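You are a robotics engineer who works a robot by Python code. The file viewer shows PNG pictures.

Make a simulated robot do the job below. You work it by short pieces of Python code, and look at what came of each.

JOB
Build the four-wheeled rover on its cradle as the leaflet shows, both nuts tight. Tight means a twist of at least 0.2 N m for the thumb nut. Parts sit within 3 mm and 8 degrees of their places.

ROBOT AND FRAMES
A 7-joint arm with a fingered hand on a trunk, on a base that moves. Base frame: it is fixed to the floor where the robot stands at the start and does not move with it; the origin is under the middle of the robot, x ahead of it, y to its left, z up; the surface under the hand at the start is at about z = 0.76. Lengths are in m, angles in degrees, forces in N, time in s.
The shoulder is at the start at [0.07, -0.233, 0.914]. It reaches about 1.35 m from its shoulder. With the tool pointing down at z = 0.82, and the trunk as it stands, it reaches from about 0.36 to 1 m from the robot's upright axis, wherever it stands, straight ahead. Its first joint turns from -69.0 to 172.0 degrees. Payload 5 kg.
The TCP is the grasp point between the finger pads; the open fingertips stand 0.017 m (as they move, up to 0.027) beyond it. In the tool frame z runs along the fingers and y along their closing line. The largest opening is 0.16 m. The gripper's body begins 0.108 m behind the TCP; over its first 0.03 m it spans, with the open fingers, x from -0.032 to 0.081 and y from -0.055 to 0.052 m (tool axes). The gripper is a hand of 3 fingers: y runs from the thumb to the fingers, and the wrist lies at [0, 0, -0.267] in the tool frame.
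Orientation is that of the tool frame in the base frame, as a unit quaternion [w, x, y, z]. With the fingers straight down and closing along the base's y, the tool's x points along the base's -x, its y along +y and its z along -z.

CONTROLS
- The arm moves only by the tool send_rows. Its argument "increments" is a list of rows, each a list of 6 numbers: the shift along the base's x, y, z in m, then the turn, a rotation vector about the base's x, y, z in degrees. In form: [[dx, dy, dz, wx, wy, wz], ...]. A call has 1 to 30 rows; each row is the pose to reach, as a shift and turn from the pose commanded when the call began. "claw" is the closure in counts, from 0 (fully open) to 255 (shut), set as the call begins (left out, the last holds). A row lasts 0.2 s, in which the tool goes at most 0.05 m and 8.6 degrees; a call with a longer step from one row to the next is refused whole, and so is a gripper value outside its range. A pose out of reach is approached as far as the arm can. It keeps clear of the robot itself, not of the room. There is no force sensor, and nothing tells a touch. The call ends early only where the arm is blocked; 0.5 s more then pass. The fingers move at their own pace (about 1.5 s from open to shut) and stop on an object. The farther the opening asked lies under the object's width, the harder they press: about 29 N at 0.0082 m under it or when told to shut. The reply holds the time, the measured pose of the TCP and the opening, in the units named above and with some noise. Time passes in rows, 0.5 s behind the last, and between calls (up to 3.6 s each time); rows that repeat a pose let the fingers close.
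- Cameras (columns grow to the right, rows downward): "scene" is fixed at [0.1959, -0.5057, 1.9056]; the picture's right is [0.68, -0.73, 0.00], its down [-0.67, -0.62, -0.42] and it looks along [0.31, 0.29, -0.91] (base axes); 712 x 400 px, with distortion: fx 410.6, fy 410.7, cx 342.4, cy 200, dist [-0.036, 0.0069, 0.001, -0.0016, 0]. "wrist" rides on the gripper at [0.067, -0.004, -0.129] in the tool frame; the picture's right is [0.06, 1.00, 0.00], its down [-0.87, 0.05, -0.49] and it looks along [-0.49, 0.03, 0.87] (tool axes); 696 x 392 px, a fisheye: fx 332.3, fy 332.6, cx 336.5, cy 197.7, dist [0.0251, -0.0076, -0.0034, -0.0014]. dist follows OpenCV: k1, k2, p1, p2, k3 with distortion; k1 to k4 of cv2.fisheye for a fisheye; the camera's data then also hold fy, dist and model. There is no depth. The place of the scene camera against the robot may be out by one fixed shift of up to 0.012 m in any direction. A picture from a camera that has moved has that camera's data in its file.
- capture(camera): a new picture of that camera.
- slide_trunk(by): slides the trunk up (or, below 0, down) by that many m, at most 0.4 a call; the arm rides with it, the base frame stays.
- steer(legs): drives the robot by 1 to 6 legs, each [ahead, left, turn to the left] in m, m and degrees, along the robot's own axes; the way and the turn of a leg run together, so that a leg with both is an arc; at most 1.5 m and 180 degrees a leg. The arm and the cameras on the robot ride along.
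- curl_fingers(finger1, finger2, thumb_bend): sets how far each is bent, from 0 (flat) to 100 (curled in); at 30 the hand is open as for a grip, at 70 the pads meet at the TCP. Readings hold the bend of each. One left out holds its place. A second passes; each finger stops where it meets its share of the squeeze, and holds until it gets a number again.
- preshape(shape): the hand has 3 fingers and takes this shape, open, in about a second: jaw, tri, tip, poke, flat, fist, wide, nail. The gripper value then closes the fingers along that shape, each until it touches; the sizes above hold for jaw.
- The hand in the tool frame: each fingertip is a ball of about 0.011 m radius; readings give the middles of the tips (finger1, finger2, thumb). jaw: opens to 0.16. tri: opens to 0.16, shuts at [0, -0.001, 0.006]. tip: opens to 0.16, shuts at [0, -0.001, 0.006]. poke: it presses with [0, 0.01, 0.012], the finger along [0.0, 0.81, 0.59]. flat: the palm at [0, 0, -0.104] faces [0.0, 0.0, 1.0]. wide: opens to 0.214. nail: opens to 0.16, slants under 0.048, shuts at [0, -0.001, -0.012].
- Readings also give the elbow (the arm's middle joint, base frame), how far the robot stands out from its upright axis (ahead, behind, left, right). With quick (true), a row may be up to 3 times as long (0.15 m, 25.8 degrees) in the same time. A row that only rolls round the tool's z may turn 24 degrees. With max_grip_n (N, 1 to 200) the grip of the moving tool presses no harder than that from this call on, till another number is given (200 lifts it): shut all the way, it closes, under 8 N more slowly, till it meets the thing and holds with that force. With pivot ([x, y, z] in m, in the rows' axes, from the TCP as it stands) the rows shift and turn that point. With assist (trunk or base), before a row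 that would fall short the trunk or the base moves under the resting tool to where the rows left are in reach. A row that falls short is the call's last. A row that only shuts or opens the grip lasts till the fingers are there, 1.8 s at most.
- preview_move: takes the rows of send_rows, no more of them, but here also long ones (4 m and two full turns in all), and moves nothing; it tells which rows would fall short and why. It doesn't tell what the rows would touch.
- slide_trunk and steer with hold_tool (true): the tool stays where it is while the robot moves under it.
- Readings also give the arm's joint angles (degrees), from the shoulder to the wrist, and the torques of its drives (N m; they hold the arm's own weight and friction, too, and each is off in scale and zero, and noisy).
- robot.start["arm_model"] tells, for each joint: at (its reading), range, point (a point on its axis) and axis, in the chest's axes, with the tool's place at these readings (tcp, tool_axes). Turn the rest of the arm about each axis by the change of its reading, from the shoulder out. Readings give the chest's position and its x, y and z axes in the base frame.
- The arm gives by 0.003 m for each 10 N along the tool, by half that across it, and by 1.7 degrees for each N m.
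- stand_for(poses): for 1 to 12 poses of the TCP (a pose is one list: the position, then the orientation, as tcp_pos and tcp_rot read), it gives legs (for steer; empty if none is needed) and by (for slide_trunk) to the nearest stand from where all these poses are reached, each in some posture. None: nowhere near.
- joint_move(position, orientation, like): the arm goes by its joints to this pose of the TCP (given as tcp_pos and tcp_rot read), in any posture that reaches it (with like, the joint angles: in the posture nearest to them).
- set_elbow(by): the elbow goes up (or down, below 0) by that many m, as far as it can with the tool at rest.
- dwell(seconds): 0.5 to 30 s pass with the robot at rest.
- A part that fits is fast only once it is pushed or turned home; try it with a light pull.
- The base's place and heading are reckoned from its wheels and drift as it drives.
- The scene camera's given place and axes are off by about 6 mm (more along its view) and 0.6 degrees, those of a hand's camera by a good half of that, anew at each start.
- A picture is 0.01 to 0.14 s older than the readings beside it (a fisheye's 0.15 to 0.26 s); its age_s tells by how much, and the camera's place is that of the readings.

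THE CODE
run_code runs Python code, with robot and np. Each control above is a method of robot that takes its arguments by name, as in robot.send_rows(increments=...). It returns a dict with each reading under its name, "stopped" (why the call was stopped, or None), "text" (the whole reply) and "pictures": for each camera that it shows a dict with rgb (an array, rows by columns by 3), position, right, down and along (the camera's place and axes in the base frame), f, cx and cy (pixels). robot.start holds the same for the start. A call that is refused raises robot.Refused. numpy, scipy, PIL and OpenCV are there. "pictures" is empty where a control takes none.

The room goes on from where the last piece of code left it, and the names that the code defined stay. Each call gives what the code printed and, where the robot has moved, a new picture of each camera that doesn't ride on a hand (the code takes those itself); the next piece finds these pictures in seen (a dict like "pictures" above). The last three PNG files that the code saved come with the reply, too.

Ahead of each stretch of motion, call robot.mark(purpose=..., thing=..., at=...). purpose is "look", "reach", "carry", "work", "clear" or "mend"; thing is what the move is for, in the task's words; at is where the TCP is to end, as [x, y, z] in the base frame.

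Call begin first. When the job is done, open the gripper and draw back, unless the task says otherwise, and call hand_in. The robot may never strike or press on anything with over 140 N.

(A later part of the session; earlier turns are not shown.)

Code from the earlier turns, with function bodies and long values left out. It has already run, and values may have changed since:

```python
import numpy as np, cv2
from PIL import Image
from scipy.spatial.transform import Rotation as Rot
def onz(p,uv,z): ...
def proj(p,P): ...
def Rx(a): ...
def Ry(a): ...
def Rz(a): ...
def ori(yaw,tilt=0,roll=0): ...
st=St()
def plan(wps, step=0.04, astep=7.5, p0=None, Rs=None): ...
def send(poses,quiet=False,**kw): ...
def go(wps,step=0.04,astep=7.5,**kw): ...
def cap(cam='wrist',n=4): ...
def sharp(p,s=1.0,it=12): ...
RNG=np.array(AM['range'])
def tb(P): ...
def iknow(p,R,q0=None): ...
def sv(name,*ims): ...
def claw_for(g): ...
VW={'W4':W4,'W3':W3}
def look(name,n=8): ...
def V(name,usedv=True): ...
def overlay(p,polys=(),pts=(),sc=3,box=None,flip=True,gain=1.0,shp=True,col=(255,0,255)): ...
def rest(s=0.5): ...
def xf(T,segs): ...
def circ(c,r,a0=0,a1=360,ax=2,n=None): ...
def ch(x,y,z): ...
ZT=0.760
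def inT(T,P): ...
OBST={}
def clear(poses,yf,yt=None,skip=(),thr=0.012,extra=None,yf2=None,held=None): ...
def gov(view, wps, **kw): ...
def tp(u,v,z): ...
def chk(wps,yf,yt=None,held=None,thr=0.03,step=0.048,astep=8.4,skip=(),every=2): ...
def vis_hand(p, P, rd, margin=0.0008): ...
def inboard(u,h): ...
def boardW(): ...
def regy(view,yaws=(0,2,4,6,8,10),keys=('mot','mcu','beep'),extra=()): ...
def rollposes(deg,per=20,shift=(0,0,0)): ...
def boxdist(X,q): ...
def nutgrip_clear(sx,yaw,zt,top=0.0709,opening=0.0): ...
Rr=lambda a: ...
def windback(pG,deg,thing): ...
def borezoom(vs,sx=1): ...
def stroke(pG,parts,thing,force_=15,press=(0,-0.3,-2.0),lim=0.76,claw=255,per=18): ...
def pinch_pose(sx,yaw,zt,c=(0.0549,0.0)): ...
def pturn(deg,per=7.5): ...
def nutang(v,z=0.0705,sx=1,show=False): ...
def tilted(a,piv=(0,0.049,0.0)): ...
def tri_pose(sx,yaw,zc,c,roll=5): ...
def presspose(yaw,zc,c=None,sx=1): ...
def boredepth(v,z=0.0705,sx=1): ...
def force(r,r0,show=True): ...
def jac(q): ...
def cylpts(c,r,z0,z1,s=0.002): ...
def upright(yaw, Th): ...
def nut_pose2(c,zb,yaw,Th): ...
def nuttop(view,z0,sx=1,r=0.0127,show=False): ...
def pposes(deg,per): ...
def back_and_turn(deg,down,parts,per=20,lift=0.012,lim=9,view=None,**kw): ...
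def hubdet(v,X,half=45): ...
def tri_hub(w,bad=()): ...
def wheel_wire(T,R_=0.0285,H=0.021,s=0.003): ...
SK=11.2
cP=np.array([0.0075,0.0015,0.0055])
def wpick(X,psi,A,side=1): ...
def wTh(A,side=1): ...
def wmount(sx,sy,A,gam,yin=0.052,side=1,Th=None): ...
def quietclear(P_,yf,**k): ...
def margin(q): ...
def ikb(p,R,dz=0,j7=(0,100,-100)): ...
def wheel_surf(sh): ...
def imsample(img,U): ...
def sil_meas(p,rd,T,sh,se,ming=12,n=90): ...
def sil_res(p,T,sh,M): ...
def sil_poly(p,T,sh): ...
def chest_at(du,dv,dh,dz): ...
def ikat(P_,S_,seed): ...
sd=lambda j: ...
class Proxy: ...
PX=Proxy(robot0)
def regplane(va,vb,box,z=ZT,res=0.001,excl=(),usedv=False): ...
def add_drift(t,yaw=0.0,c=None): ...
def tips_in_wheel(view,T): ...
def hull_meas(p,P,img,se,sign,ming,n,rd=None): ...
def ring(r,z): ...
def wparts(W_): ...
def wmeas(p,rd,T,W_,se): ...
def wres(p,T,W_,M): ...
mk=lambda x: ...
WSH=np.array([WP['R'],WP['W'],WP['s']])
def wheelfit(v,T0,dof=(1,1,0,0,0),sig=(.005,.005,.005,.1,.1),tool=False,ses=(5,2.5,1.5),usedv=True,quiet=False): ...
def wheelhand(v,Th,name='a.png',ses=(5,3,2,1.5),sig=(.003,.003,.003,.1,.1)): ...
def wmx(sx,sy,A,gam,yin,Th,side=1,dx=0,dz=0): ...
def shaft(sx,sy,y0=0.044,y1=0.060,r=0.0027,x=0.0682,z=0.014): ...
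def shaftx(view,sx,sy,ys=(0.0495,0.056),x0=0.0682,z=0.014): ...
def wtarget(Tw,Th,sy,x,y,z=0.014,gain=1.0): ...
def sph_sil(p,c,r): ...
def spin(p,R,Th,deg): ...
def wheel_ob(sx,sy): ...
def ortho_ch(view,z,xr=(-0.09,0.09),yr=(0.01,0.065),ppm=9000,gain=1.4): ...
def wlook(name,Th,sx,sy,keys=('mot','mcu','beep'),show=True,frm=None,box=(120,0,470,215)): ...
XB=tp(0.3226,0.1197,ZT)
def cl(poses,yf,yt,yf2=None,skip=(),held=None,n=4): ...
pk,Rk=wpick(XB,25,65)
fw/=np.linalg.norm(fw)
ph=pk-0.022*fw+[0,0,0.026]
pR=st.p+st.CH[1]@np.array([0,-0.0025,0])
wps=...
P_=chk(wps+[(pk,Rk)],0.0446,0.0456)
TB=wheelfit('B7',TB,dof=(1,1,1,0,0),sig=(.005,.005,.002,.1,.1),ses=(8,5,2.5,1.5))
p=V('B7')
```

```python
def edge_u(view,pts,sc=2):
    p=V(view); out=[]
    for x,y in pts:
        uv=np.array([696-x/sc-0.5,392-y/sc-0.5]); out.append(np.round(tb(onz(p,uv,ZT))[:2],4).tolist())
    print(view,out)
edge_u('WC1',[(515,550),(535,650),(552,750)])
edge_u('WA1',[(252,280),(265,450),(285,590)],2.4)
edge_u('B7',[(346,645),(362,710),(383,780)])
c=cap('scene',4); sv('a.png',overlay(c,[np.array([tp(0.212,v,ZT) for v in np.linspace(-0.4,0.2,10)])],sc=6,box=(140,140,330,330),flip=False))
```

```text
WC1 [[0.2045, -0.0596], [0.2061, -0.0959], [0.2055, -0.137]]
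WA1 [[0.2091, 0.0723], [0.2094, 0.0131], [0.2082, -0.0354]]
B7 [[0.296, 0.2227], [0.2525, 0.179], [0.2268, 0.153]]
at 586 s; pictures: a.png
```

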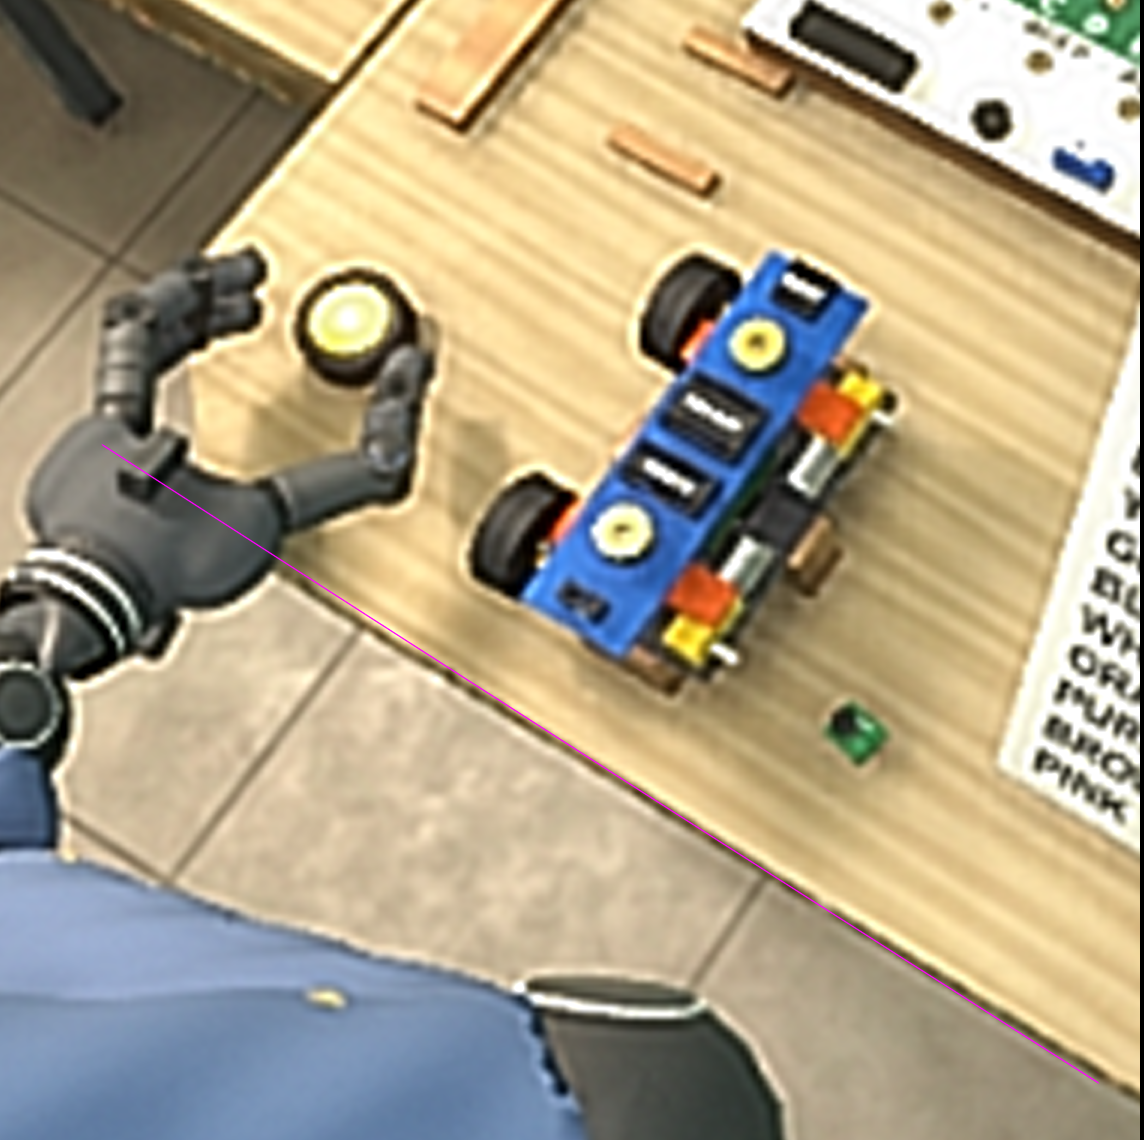

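```python
cP[1]=0.0003
pk,Rk=wpick(TB[0],25,65); pk=pk+[0,0,0.7*(TB[0][2]-ZT)]
PX.mark(purpose='reach',thing='third wheel',at=pk.tolist())
gov('B7',[(pk+[0,0,0.008]-0.002*fw,Rk,0.015),(pk,Rk,0.004)]); rest(); look('B8')
TB2=wheelfit('B8',TB,dof=(1,1,1,0,0),sig=(.005,.005,.002,.1,.1)); tips_in_wheel('B8',TB2)
p=V('B8'); sv('a.png',overlay(p,[sil_poly(p,TB2,WSH)],sc=4,box=(160,60,500,250),gain=1.4))
```

```text
t 587.7 tcp [0.2896, 0.1775, 0.7827] err mm [ 1.5 -0.2 -1.4] deg [-0.   0.2  0.1] gap 0.0696 stopped None
 wheel B8 {'t': 97, 'g': 40} med 0.21 d [-0.7  0.4 -0. ] sd [0.23 0.12 0.04]
  tips (fwd,side,up) mm [array([ 1.6, 44.7, 15.8]), array([13.9, 38.1, 42.3]), array([ -1. , -49. ,  12.1])]
at 588 s; pictures: scene, a.png
```

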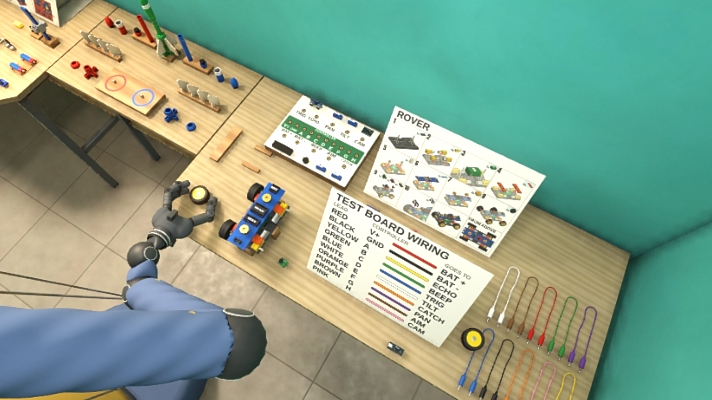

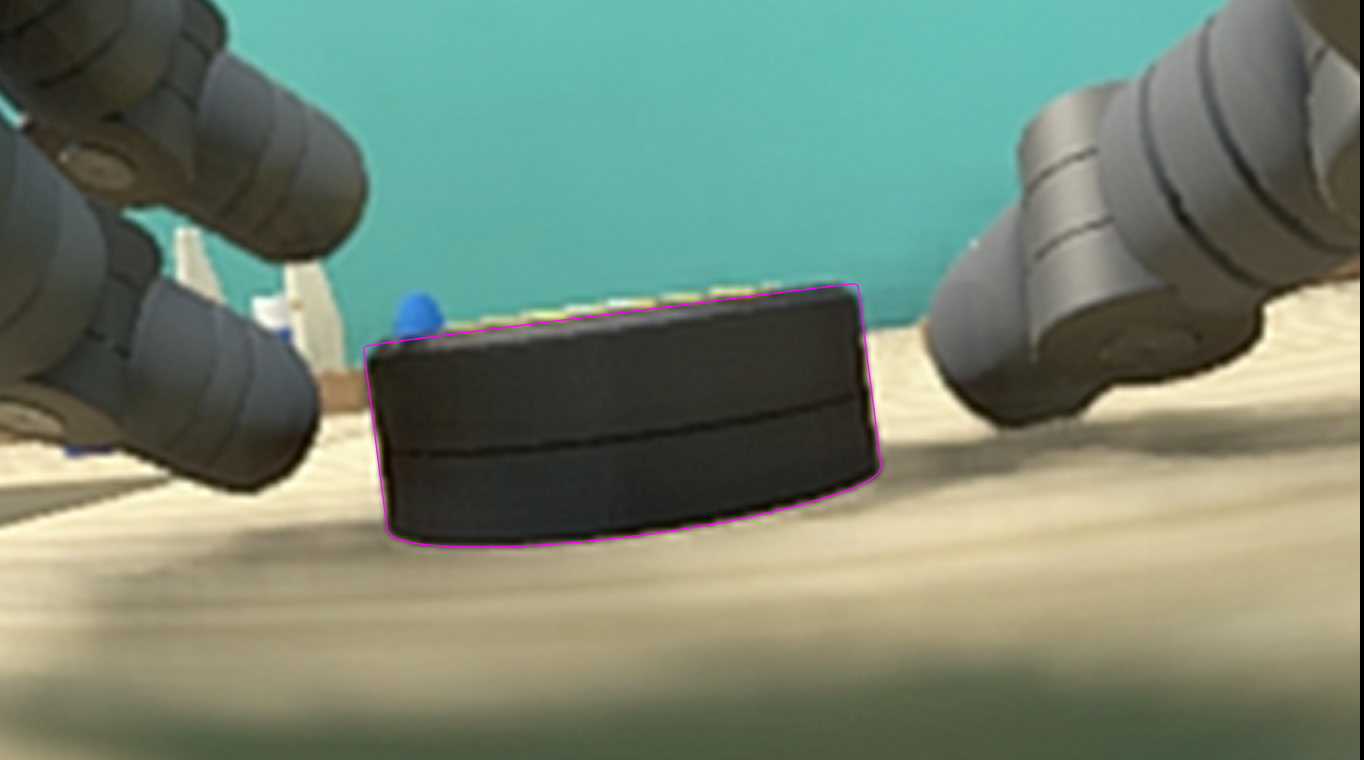

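```python
sd_=np.cross([0,0,1],fw); pc=st.p+0.0005*sd_+[0,0,0.0009]
send([(pc,st.R.copy())]*3,claw=claw_for(0.042),max_grip_n=26); print(st.last['fingertips'])
look('B9'); ThB=wheelhand('B9',wTh(65),name='a.png')
print([np.round(ThB[1].T@(np.array(X)-ThB[0])*1000,1) for X in VW['B9']['rd']['fingertips']])
OBST.pop('whB',None); heldW=inT(ThB,wheel_surf(WSH)[::5])
```

```text
t 589.3 tcp [0.2902, 0.1793, 0.7848] err mm [ 2.3  1.2 -0.2] deg [-0.   0.2  0.1] gap 0.0454 stopped None
[[0.0157, 0.0412, 0.0062], [-0.0153, 0.0183, 0.0022], [0.0002, -0.0312, 0.004]]
 wheel B9 {'t': 82, 'g': 40} med 0.16 d [ -1.1   2.1  -0.2 -28.4 -18.1] sd [0.35 0.08 0.04 1.84 1.74]
  centre in tool [12.3  1.5  6.4] A 64.0 skew 13.0
[array([ 1.8, 39.5, 15.7]), array([ 9.6, 10.3, 39.9]), array([  0.3, -34.6,  15.6])]
at 589 s; pictures: scene, a.png
```

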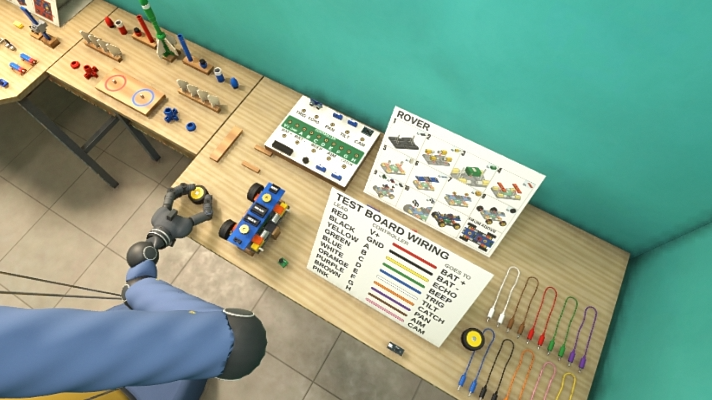

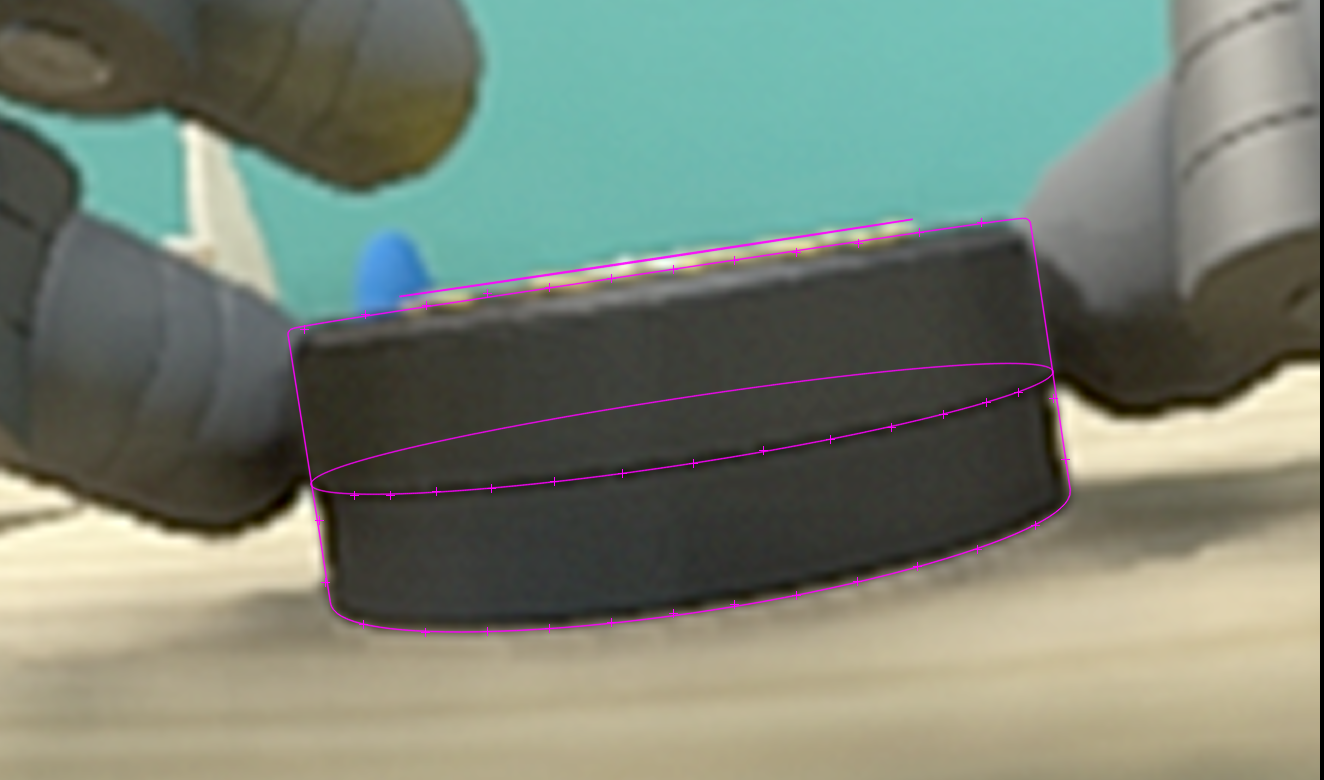

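```python
def slerp(R0,R1,s): return Rot.from_rotvec(Rot.from_matrix(R1@R0.T).as_rotvec()*s).as_matrix()@R0
for gam in (34,37,40):
    pm,Rm=wmx(1,-1,64,gam,0.064,ThB); ph_,_=wmx(1,-1,64,gam,0.051,ThB)
    print(gam,cl((pm,Rm),.040,.033,.022,n=2),cl((ph_,Rm),.040,.033,.022,n=3))
pm,Rm=wmx(1,-1,64,38,0.069,ThB,dx=-0.007,dz=0.008)
print(np.degrees(Rot.from_matrix(Rm@st.R.T).magnitude()),tb(pm))
R0=st.R.copy()
wps=[(st.p+[0,0,0.02],R0,0.012),(tp(0.305,0.08,0.875),slerp(R0,Rm,0.12)),(tp(0.305,-0.01,0.925),slerp(R0,Rm,0.42)),(tp(0.315,-0.12,0.93),slerp(R0,Rm,0.8)),(tp(0.34,-0.195,0.89),Rm),(pm+st.CH[1]@np.array([-0.015,-0.003,0.017]),Rm),(pm,Rm,0.012)]
P_=chk(wps,0.040,0.033,held=heldW); print(len(P_))
```

```text
34 [('card', 7.3, 'palm'), ('cradle', 16.7, 'thmid')] [('cradle', 4.2, 'thmid'), ('walls', 4.8, 'thtip'), ('motFR', 11.2, 'thtip')]
37 [('card', 10.0, 'palm'), ('cradle', 16.8, 'thmid')] [('cradle', 4.4, 'thmid'), ('walls', 5.2, 'thtip'), ('motFR', 11.8, 'thtip')]
40 [('card', 11.1, 'f2prox'), ('cradle', 16.9, 'thmid')] [('cradle', 4.6, 'thmid'), ('walls', 5.6, 'thtip'), ('motFR', 12.5, 'thtip')]
107.94421764915245 [ 0.39914574 -0.19618413  0.82049967]
  clear: {'studs': (21.7, 'thtip', 11), 'walls': (19.0, 'held', 19), 'cradle': (19.4, 'thtip', 18), 'card': (8.4, 'f2prox', 19), 'motFR': (11.6, 'held', 18), 'barF': (24.1, 'held', 19), 'pcb': (24.7, 'held', 14), 'sock': (21.4, 'thtip', 13), 'nutN': (19.1, 'thtip', 11), 'green': (29.4, 'thprox', 19), 'table': (10.3, 'cam', 0)} of 20
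  arm (0.073, True, 96, -2) ok True J7 [-44, -42, -26, 1, 32, 58, 80, 94, 99, 97, 96]
every row is in reach
fingertips at the last pose, as now bent (base frame): [[0.467, -0.102, 0.844], [0.454, -0.129, 0.822], [0.409, -0.115, 0.801]]
20
at 589 s; pictures: scene
```

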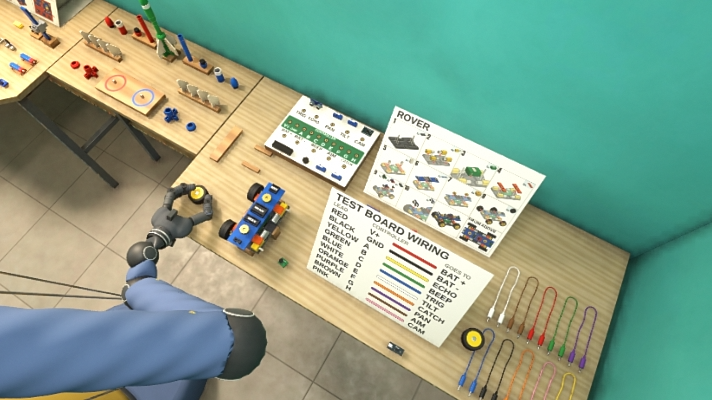

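```python
pm,Rm=wmx(1,-1,64,38,0.067,ThB,dx=-0.004,dz=0.005)
wps=[(st.p+[0,0,0.02],R0,0.012),(tp(0.305,0.08,0.878),slerp(R0,Rm,0.12)),(tp(0.305,-0.01,0.93),slerp(R0,Rm,0.42)),(tp(0.315,-0.12,0.935),slerp(R0,Rm,0.8)),(tp(0.34,-0.195,0.89),Rm),(pm+st.CH[1]@np.array([-0.017,-0.004,0.019]),Rm),(pm,Rm,0.01)]
P_=plan(wps,0.048,8.4); print(cl(P_,0.040,0.033,0.022,held=heldW,n=6))
PX.mark(purpose='carry',thing='third wheel, to the right rear shaft',at=pm.tolist())
send(P_); rest(); print(st.last['joint angles'])
ThB1,Tw=wlook('WB1',ThB,1,-1,show=False); xs=shaftx('WB1',1,-1,ys=(0.049,0.054))
p=V('WB1'); sv('a.png',overlay(p,shaft(1,-1)+shaft(-1,-1)+boardW()+[sil_poly(p,Tw,WSH)]+xf(Tw,[circ((0,0,0),0.0027)]),sc=2.4,gain=1.4))
print([np.round(ThB1[1].T@(np.array(X)-ThB1[0])*1000,1) for X in VW['WB1']['rd']['fingertips']])
```

```text
[('green', 7.5, 'thprox'), ('table', 9.1, 'thprox'), ('motFR', 10.6, 'held'), ('card', 16.0, 'f2prox'), ('walls', 17.0, 'held'), ('sock', 17.5, 'thtip')]
t 594.0 tcp [0.4354, -0.1112, 0.8147] err mm [ 1.8  0.1 -1.4] deg [-0.1  0.1  0. ] gap 0.0448 stopped None
[43.0, 65.3, -110.4, 92.2, 39.3, 0.7, 92.6]
 wheel WB1 {'t': 65, 'g': 24} med 0.15 d [ 1.5  0.4 -0.3  2.  -5.9] sd [0.58 0.14 0.06 2.21 2.46]
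  centre in tool [12.   2.   7.9] A 63.6 skew 12.9
 regb WB1 n 37 / 71 med 0.19 dv [-0.5  2.1 -1.1] [-0.01  0.01 -0.   -0.12]
  wheel inner centre [ 66.6 -64.6  15.3] axis [-0.4  0.2]
[[49.0, 66.9, 8.2], [50.2, 66.7, 8.4], [51.5, 67.4, 9.3], [52.8, 67.0, 8.8], [54.0, 66.4, 8.2]]
[array([ 0.9, 36.5, 15.4]), array([10.8, 16.3, 40.2]), array([ -0.1, -38.2,  14.9])]
at 594 s; pictures: scene, a.png
```

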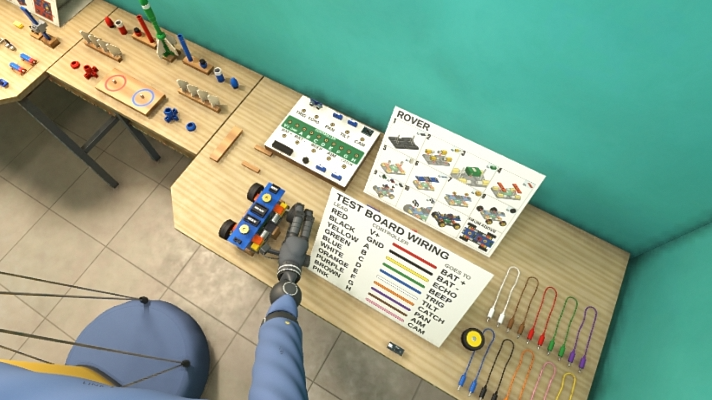

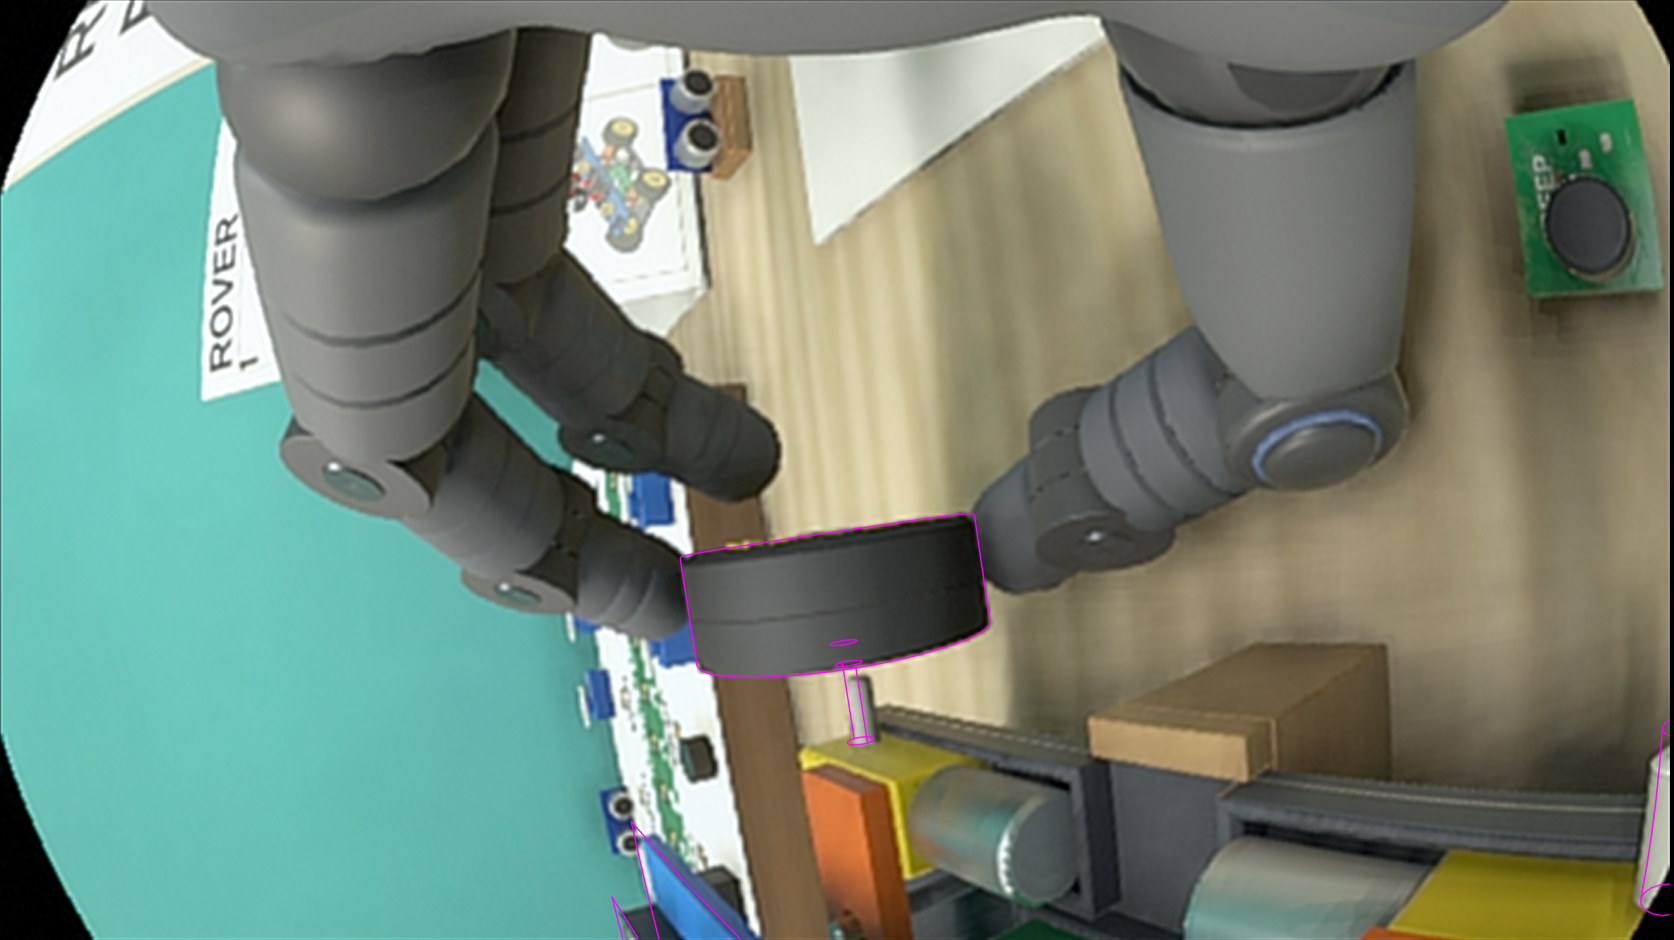

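```python
clear(P_,0.040,0.033,yf2=0.022,held=heldW,thr=0.03)
clear((st.p,st.R),0.040,0.033,yf2=0.022,held=heldW,thr=0.06)
print(np.round(st.CH[1].T@(V('WB1')['position']-st.CH[0])*1000,1), np.round(st.CH[1].T@st.R,2))
p=V('WB1'); sv('a.png',overlay(p,[],sc=4.5,box=(0,0,370,135),gain=1.7))
```

```text
clear: {'studs': (21.8, 'thmid', 10), 'walls': (17.0, 'held', 20), 'cradle': (21.1, 'thmid', 19), 'card': (16.0, 'f2prox', 20), 'motFR': (10.6, 'held', 18), 'barF': (21.1, 'held', 20), 'pcb': (22.3, 'thtip', 13), 'sock': (17.5, 'thtip', 13), 'nutN': (19.4, 'thmid', 11), 'green': (7.5, 'thprox', 18), 'table': (9.1, 'thprox', 20)} of 21
  clear: {'pins': (49.5, 'held', 0), 'walls': (17.0, 'held', 0), 'cradle': (21.3, 'thmid', 0), 'card': (16.0, 'f2prox', 0), 'motNR': (44.9, 'thprox', 0), 'motFR': (20.6, 'held', 0), 'battery': (49.8, 'held', 0), 'barF': (21.1, 'held', 0), 'barN': (51.3, 'cam', 0), 'spF': (58.0, 'held', 0), 'pcb': (39.4, 'held', 0), 'sock': (50.8, 'held', 0), 'nutF': (54.9, 'held', 0), 'nutN': (58.3, 'cam', 0), 'green': (9.1, 'thprox', 0), 'table': (9.1, 'thprox', 0)} of 1
[-70.4 -87.1  86.1] [[-0.29  0.51  0.81]
 [ 0.88 -0.2   0.44]
 [ 0.39  0.83 -0.39]]
at 594 s; pictures: a.png
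```

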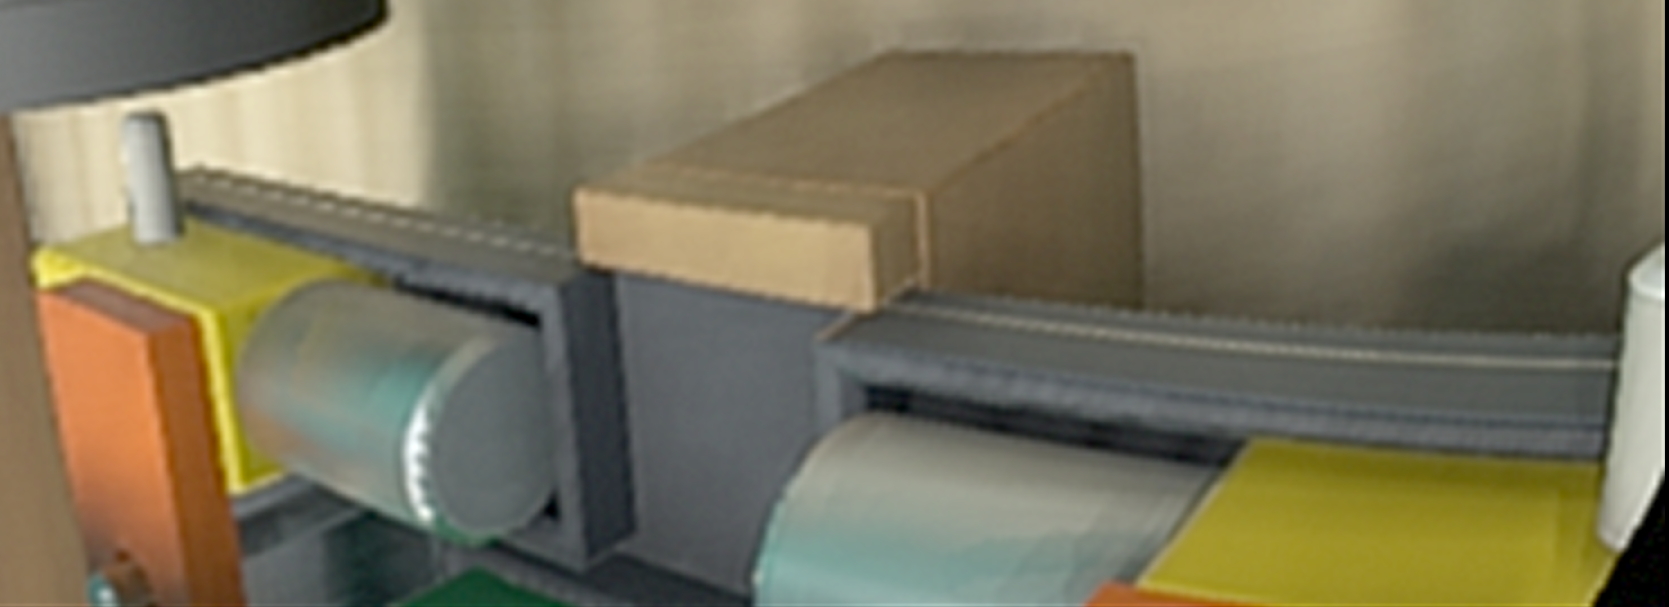

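```python
import types
used={}
def names(co):
    s=set(co.co_names)
    for c_ in co.co_consts:
        if isinstance(c_,types.CodeType): s|=names(c_)
    return s
import dis
def gl(co):
    s={i.argval for i in dis.get_instructions(co) if i.opname=='LOAD_GLOBAL'}
    for c_ in co.co_consts:
        if isinstance(c_,types.CodeType): s|=gl(c_)
    return s
for k_,f_ in list(globals().items()):
    if isinstance(f_,types.FunctionType) and f_.__globals__ is globals():
        for n_ in gl(f_.__code__):
            if n_ in globals() and not isinstance(globals()[n_],(types.FunctionType,types.ModuleType,type)): used.setdefault(n_,[]).append(k_)
print({k_:v_[:4] for k_,v_ in used.items()})
```

```text
{'R0': ['ori', 'boardhand'], 'st': ['plan', 'rows_of', 'brief', 'send'], 'PX': ['send', 'prev', 'cap', 'rest'], 'AT': ['fk'], 'AA': ['fk'], 'T0p': ['fk'], 'T0R': ['fk'], 'AP': ['fk'], 'RNG': ['ik', 'margin', 'ikat'], 'YT': ['need', 'tentp'], 'RT': ['tb', 'bt', 'orthoT', 'tbox'], 'OB': ['armclear'], 'CT': ['toolcam'], 'CR': ['toolcam', 'ba'], 'VW': ['look', 'V', 'ba', 'track'], 'OBS': ['add', 'ba'], 'off': ['gom'], 'LM': ['track', 'regp', 'reg2', 'regb'], 'ML': ['motor_wire', 'pocket', 'motorpts', 'motor_grasp'], 'GH': ['motor_wire', 'motorpts'], 'SIDE': ['motor_wire', 'motorpts', 'inhand_segs'], 'GW': ['motor_wire', 'mS', 'motorpts'], 'SZ': ['motor_wire', 'pocket', 'motorpts', 'inhand_segs'], 'SX': ['motor_wire', 'motorpts', 'inhand_segs', 'inhand_segsF'], 'GL': ['motor_wire', 'mS', 'motorpts'], 'SL': ['motor_wire', 'motorpts', 'inhand_segs', 'inhand_segsF'], 'PY': ['pocket', 'lift'], 'OBST': ['chassis_obst', 'clear', 'occl', 'regb'], 'ZT': ['clear', 'res', 'nutfit', 'wpick'], 'CHP': ['reg', 'inhand', 'chv_lines', 'reg2'], 's0': ['res'], 'VS': ['res'], 'Ms': ['res'], 'PV': ['res'],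 'Rv': ['thumb_at'], 'th': ['thumb_at'], 'L': ['top4', 'motor_segs', 'inhand_segs', 'inhand_segsF'], 'w': ['top4', 'motor_segs', 'inhand_segs', 'inhand_segsF'], 'h': ['top4', 'inhand_segs', 'inhand_segsF'], 'YC': ['tentp'], 'R': ['hp'], 'tip': ['hp'], 'TD': ['hp'], 'Rm': ['motor_close'], 'robot': ['lift', 'windback', 'stroke', 'back_and_turn'], 'RmF': ['motor_closeF'], '_top': ['f', 'wheel_surf'], '_ph': ['f', 'wheel_surf'], '_th': ['f', 'wheel_surf', 'ring'], 'BD': ['batmodel'], 'BARD': ['bar_segs', 'barsegs'], 'barW': ['barhand'], 'SGB': ['barsegs'], 'B0': ['tri2'], 'BT': ['board_segs', 'boardview', 'sock_segs', 'inboard'], 'p': ['sg'], 'NUT': ['nutloc', 'nuthand'], 'NB': ['nut_pose', 'nut_pose2'], 'T8': ['inboard'], 'pK': ['inboard'], 'SOCK': ['sock_edges', 'boardW', 'nutgrip_clear'], 'TBd': ['regb', 'boardW'], 'BX0': ['regb', 'boardW'], 'BX1': ['regb', 'boardW'], 'BW': ['regb', 'boardW'], 'ZB': ['boardW', 'boxdist', 'nutgrip_clear'], 'cS': ['nuttop'], 'ax': ['Rr'], 'ThP': ['pinch_pose', 'pturn', 'tri_pose', 'pposes'], 'cN': ['presspose'], 'WO': ['tri_hub'], 'HG': ['wpick'], 'cP': ['wpick'], 'SK': ['wpick', 'wmount', 'tips_in_wheel'], 'by': ['chest_at'], 'c0': ['chest_at'], 'bx': ['chest_at'], 'C0_': ['chest_at'], 'WP': ['wheelfit', 'wheelhand', 'mk'], 'WSH': ['wheelhand', 'wlook']}
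at 594 s; pictures: none, as the robot has not moved
```

```python
R0=np.diag([-1.,1.,-1.])
def ori(yaw,tilt=0,roll=0): return Rz(yaw)@Ry(-tilt)@Rx(roll)@np.diag([-1.,1.,-1.])
print(np.abs(wpick(XB,25,65)[1]-VW['B9']['cmd_R']).max())
Th=ThB1
for d in (0,-8,-14,-20,-26):
    # spin about the shaft from the present orientation
    Q=Rot.from_rotvec(st.CH[1][:,1]*np.radians(-d)).as_matrix(); R_=Q@st.R
    o=[]
    for y in (0.0635,0.050):
        p_=ch(0.0685,-y,0.014)-R_@Th[0]; o.append(cl((p_,R_),.040,.033,.022,n=4))
    print(d,np.round(st.CH[1].T@R_[:,2],2),iknow(p_,R_),o)
G=OBST['green']; print(np.round((G.min(0),G.max(0)),3), np.round(np.array([tb(x) for x in G]).min(0),3),np.round(np.array([tb(x) for x in G]).max(0),3))
```

```text
0.004426289920065517
0 [ 0.81  0.44 -0.39] (array([ 32.,  65., -94.,  92.,  33.,   2.,  88.]), np.True_, np.float64(0.075)) [[('table', 4.4, 'thprox'), ('green', 8.4, 'thprox'), ('card', 17.1, 'f2prox'), ('cradle', 19.0, 'thmid')], [('table', 4.4, 'thprox'), ('cradle', 6.1, 'thmid'), ('green', 8.4, 'thprox'), ('walls', 9.7, 'thtip')]]
-8 [ 0.75  0.44 -0.5 ] (array([ 35.,  67., -94.,  95.,  23.,  -1.,  93.]), np.True_, np.float64(0.076)) [[('table', 13.2, 'thtip'), ('green', 13.5, 'thprox'), ('card', 15.5, 'f2prox'), ('cradle', 17.9, 'thmid')], [('cradle', 5.0, 'thmid'), ('walls', 7.9, 'thtip'), ('table', 13.2, 'thtip'), ('green', 14.0, 'thprox')]]
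-14 [ 0.69  0.44 -0.58] (array([ 38.,  68., -94.,  97.,  15.,  -2.,  97.]), np.True_, np.float64(0.074)) [[('card', 14.1, 'f2prox'), ('table', 15.6, 'thtip'), ('green', 16.3, 'thprox'), ('cradle', 17.2, 'thmid')], [('cradle', 4.3, 'thmid'), ('walls', 6.5, 'thtip'), ('motFR', 13.9, 'thtip'), ('table', 15.6, 'thtip')]]
-20 [ 0.63  0.44 -0.65] (array([ 41.,  69., -94.,  98.,   7.,  -3., 101.]), np.True_, np.float64(0.07)) [[('card', 12.2, 'f2prox'), ('cradle', 16.6, 'thmid'), ('walls', 18.0, 'thtip'), ('table', 18.3, 'thtip')], [('cradle', 3.8, 'thmid'), ('walls', 5.2, 'thtip'), ('motFR', 12.3, 'thtip'), ('table', 18.3, 'thtip')]]
-26 [ 0.55  0.44 -0.71] (array([ 44.,  69., -94.,  98.,  -2.,  -3., 105.]), np.True_, np.float64(0.064)) [[('card', 11.2, 'f2prox'), ('cradle', 16.3, 'thmid'), ('walls', 17.5, 'thtip'), ('table', 21.2, 'thtip')], [('cradle', 3.3, 'thmid'), ('walls', 4.3, 'thtip'), ('motFR', 10.9, 'thtip'), ('card', 20.6, 'palm')]]
[[ 0.302 -0.173  0.76 ]
 [ 0.336 -0.14   0.785]] [ 0.268 -0.23   0.76 ] [ 0.296 -0.202  0.785]
at 594 s; pictures: none, as the robot has not moved
```

```python
def views_of(Xs,need_dv=True,maxd=0.3):
    out=[]
    for k in VW:
        if k.endswith('_raw') or VW[k].get('model')!='fisheye' or (need_dv and k not in st.dv): continue
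        try:
            p=V(k); uv=proj(p,Xs); vis=((uv[:,0]>10)&(uv[:,0]<686)&(uv[:,1]>8)&(uv[:,1]<384)&((Xs-p['position'])@p['along']>0))
            if vis.all() and vis_hand(p,Xs,VW[k]['rd'],0.002).all():
                d=np.linalg.norm(Xs-p['position'],axis=1).max()
                if d<maxd: out.append((round(float(d),3),k,np.round(st.CH[1].T@(p['position']-st.CH[0])*1000).tolist()))
        except Exception as e: pass
    return sorted(out)
print(views_of(np.array([ch(.068,-.055,.014),ch(.08,-.047,.0245),ch(.014,-.049,.008)])))
print(views_of(np.array([ch(.068,-.055,.014),ch(-.068,-.055,.014),ch(-.043,-.047,.0245),ch(-.014,-.049,.008)]),maxd=0.35))
```

```text
[(0.167, 'WB1', [-70.0, -87.0, 86.0]), (0.169, 'A2b', [146.0, -46.0, 114.0]), (0.169, 'A2d', [145.0, -46.0, 113.0]), (0.196, 'G6', [46.0, 69.0, 160.0]), (0.205, 'M28', [5.0, -45.0, 209.0]), (0.205, 'M29', [6.0, -45.0, 209.0]), (0.208, 'M27', [52.0, -68.0, 211.0]), (0.211, 'M7', [41.0, -67.0, 217.0]), (0.212, 'M30', [-8.0, -27.0, 210.0]), (0.214, 'M14', [-1.0, -21.0, 214.0]), (0.221, 'M16', [-4.0, -6.0, 217.0]), (0.223, 'M4', [84.0, -59.0, 220.0]), (0.234, 'M26', [100.0, -52.0, 226.0]), (0.246, 'N5', [-11.0, 70.0, 210.0]), (0.252, 'N4', [-9.0, 72.0, 218.0]), (0.26, 'N7', [-25.0, 62.0, 227.0]), (0.263, 'WC13', [-105.0, 74.0, 164.0]), (0.263, 'WC14', [-105.0, 74.0, 164.0]), (0.264, 'WC12', [-105.0, 78.0, 164.0]), (0.264, 'WC15', [-105.0, 76.0, 165.0]), (0.273, 'N3', [-12.0, 76.0, 240.0]), (0.276, 'P0', [-30.0, -67.0, 272.0])]
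[(0.188, 'B1', [64.0, -57.0, 148.0]), (0.212, 'E6', [-66.0, -9.0, 172.0]), (0.213, 'E7', [-67.0, -8.0, 172.0]), (0.214, 'E8', [-67.0, -8.0, 173.0]), (0.218, 'E5', [-68.0, -8.0, 178.0]), (0.228, 'K8', [-67.0, -8.0, 192.0]), (0.23, 'M7', [41.0, -67.0, 217.0]), (0.231, 'M27', [52.0, -68.0, 211.0]), (0.243, 'M25', [12.0, 57.0, 214.0]), (0.256, 'M4', [84.0, -59.0, 220.0]), (0.275, 'M11', [86.0, 50.0, 216.0]), (0.276, 'P0', [-30.0, -67.0, 272.0])]
at 594 s; pictures: none, as the robot has not moved
```

```python
vs=('M7','M27','P0','B1')
Image.fromarray(np.concatenate([ortho_ch(v,0.014,yr=(-0.065,-0.030)) for v in vs],0)).save('a.png')
for v in ('M7','M27','M4','P0','B1','M11','M25','E6','E8'):
    print(v); shaftx(v,1,-1,ys=(0.053,0.057)); shaftx(v,-1,-1,ys=(0.053,0.057))
```

```text
M7
[[53.0, 69.4, 5.3], [54.0, 69.5, 5.2], [55.0, 69.4, 5.1], [56.0, 69.5, 5.2], [57.0, 69.5, 5.2]]
[[53.0, -67.4, 4.1], [54.0, -67.4, 3.9], [55.0, -67.2, 4.2], [56.0, -67.3, 4.2], [57.0, -67.2, 4.1]]
M27
[[53.0, 69.6, 4.9], [54.0, 69.6, 4.6], [55.0, 69.7, 4.8], [56.0, 69.6, 4.8], [57.0, 69.4, 4.7]]
[[53.0, -67.2, 3.8], [54.0, -67.4, 3.7], [55.0, -67.2, 3.8], [56.0, -67.2, 4.1], [57.0, -67.0, 3.8]]
M4
[[53.0, 70.1, 5.0], [54.0, 70.1, 5.0], [55.0, 70.1, 5.0], [56.0, 70.1, 5.3], [57.0, 70.0, 5.1]]
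[[53.0, -67.1, 4.9], [54.0, -67.1, 5.2], [55.0, -67.1, 5.1], [56.0, -67.1, 5.2], [57.0, -66.9, 5.1]]
P0
[[53.0, 68.9, 6.6], [54.0, 68.2, 5.3], [55.0, 68.6, 5.7], [56.0, 68.6, 5.4], [57.0, 68.6, 5.4]]
[[53.0, -67.8, 4.3], [54.0, -67.8, 4.2], [55.0, -67.7, 4.4], [56.0, -67.6, 4.7], [57.0, -67.6, 4.7]]
B1
[[53.0, 67.8, 5.4], [54.0, 66.6, 3.2], [55.0, 66.5, 5.0], [56.0, 66.8, 2.7], [57.0, 68.6, 6.9]]
[[53.0, -71.0, 8.5], [54.0, -71.1, 8.2], [55.0, -71.0, 8.3], [56.0, -69.4, 5.5], [57.0, -69.4, 5.6]]
M11
[[53.0, 68.3, 4.4], [54.0, 68.2, 4.1], [55.0, 68.4, 4.1], [56.0, 68.6, 4.1], [57.0, 68.6, 4.3]]
[[53.0, -66.7, 3.4], [54.0, -67.0, 3.4], [55.0, -66.9, 3.8], [56.0, -66.8, 4.9], [57.0, -67.1, 5.1]]
M25
[[53.0, 70.0, 3.7], [54.0, 69.8, 4.1], [55.0, 69.1, 4.1], [56.0, 68.6, 4.8], [57.0, 68.6, 5.1]]
[[53.0, -69.0, 5.8], [54.0, -67.2, 2.2], [55.0, -67.2, 3.5], [56.0, -67.4, 3.5], [57.0, -67.6, 3.5]]
E6
[[53.0, 69.6, 5.7], [54.0, 69.2, 4.9], [55.0, 69.1, 5.1], [56.0, 69.0, 5.3], [57.0, 69.2, 5.3]]
[[53.0, -68.1, 5.0], [54.0, -68.0, 5.1], [55.0, -68.0, 5.1], [56.0, -68.0, 4.9], [57.0, -68.0, 5.0]]
E8
[[53.0, 69.6, 5.3], [54.0, 69.7, 5.4], [55.0, 69.8, 5.4], [56.0, 69.8, 5.5], [57.0, 69.8, 5.5]]
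[[53.0, -68.4, 4.9], [54.0, -68.3, 5.0], [55.0, -68.2, 5.1], [56.0, -68.2, 5.1], [57.0, -68.3, 5.2]]
at 594 s; pictures: a.png
```

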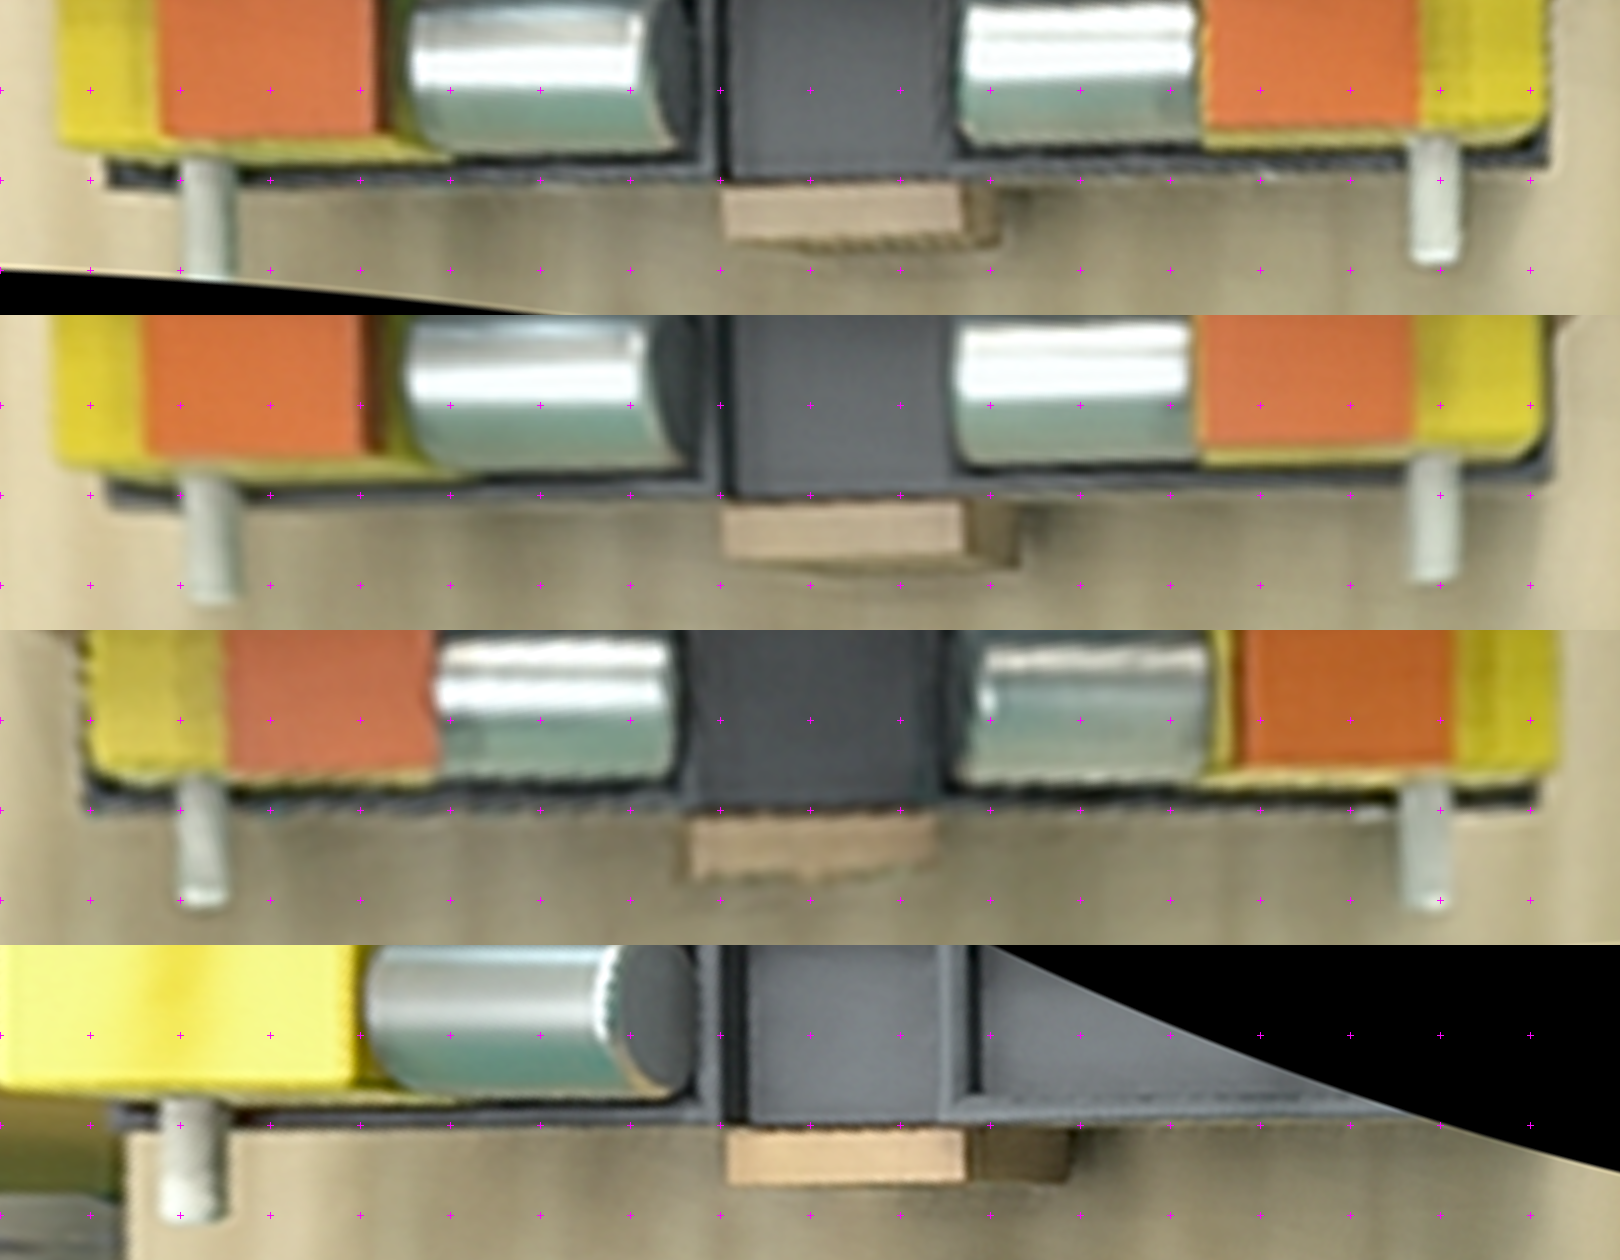

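```python
def shaft_edges(p,x,sy,ys,z=0.014,half=0.006,r=0.0026):
    # bearings of the two silhouette edges, as offsets across the ray, in m
    from scipy.ndimage import map_coordinates
    cam=st.CH[1].T@(p['position']-st.CH[0]); d=np.array([x-cam[0],0,z-cam[2]]); d/=np.linalg.norm(d); n=np.array([d[2],0,-d[0]]); g=p['rgb'].astype(float)
    s=np.linspace(-half,half,121); F=[]
    for y in np.linspace(*ys,7):
        P=st.CH[0]+(np.array([x,sy*y,z])+s[:,None]*n)@st.CH[1].T; uv=proj(p,P); F.append(np.stack([map_coordinates(g[...,c],uv[:,::-1].T,order=3) for c in range(3)],-1))
    return s,np.mean(F,0),n
import matplotlib; matplotlib.use('Agg'); import matplotlib.pyplot as plt
def showshafts(view,sy,xs=(0.0692,-0.0676),yss=((0.0515,0.055),(0.0515,0.056))):
    p=V(view); fig,axs=plt.subplots(1,len(xs),figsize=(13,4),squeeze=False)
    for ax_,x,ys in zip(axs[0],xs,yss):
        s,F,n=shaft_edges(p,x,sy,ys,half=0.007); 
        for c,cn in enumerate('rgb'): ax_.plot(s*1000,F[:,c],cn)
        ax_.plot(s*1000,F[:,2]-F[:,0]+100,'k'); ax_.set_title(str(np.round(n,2))); ax_.set_xticks(range(-7,8)); ax_.grid()
    fig.savefig('b.png',dpi=90); plt.close(fig)
try: showshafts('WB1',-1)
except Exception as e: print(e)
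p=V('WB1'); sv('a.png',overlay(p,shaft(-1,-1,x=0.0676,y0=0.047),sc=10,box=(0,0,60,100),gain=1.7),overlay(p,shaft(1,-1,x=0.0692,y0=0.047),sc=14,box=(315,60,365,125),gain=1.7))
```

```text
Traceback (most recent call last):
  File "code334", line 9, in <module>
    import matplotlib; matplotlib.use('Agg'); import matplotlib.pyplot as plt
    ^^^^^^^^^^^^^^^^^
ModuleNotFoundError: No module named 'matplotlib'
at 594 s; pictures: none, as the robot has not moved
```

```python
def shaft_strip(view,x,sy,z=0.014,half=0.008,ppm=30000,yr=(0.044,0.066)):
    p=V(view); cam=st.CH[1].T@(p['position']-st.CH[0]); d=np.array([x-cam[0],0,z-cam[2]]); L_=np.linalg.norm(d); d/=L_; n=np.array([-d[2],0,d[0]])
    s=np.arange(-half,half,1/ppm); ys=np.arange(yr[1],yr[0],-1/ppm); S_,Y_=np.meshgrid(s,ys)
    P=st.CH[0]+(np.array([x,0,z])+S_.ravel()[:,None]*n+Y_.ravel()[:,None]*[0,sy,0])@st.CH[1].T; uv=proj(p,P).astype(np.float32).reshape(*S_.shape,2)
    src=(255*(sharp(p,0.9,8)['rgb']/255.)**(1/1.5)).astype(np.uint8); im=cv2.remap(src,uv[...,0],uv[...,1],cv2.INTER_CUBIC)
    for s_ in np.arange(-8,9):
        for y_ in range(46,66,2): cv2.drawMarker(im,(int(round((s_/1000+half)*ppm)),int(round((yr[1]-y_/1000)*ppm))),(255,0,255) if s_ else (255,0,0),cv2.MARKER_CROSS,5 if y_%10 else 11,1)
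    cv2.putText(im,'%s x%.1f n(%.2f,%.2f) L%.0f'%(view,x*1000,n[0],n[2],L_*1000),(4,18),0,0.6,(0,0,255),2); return im
sv('a.png',shaft_strip('WB1',0.0692,-1),shaft_strip('WB1',-0.0676,-1))
```

```text
at 594 s; pictures: a.png
```

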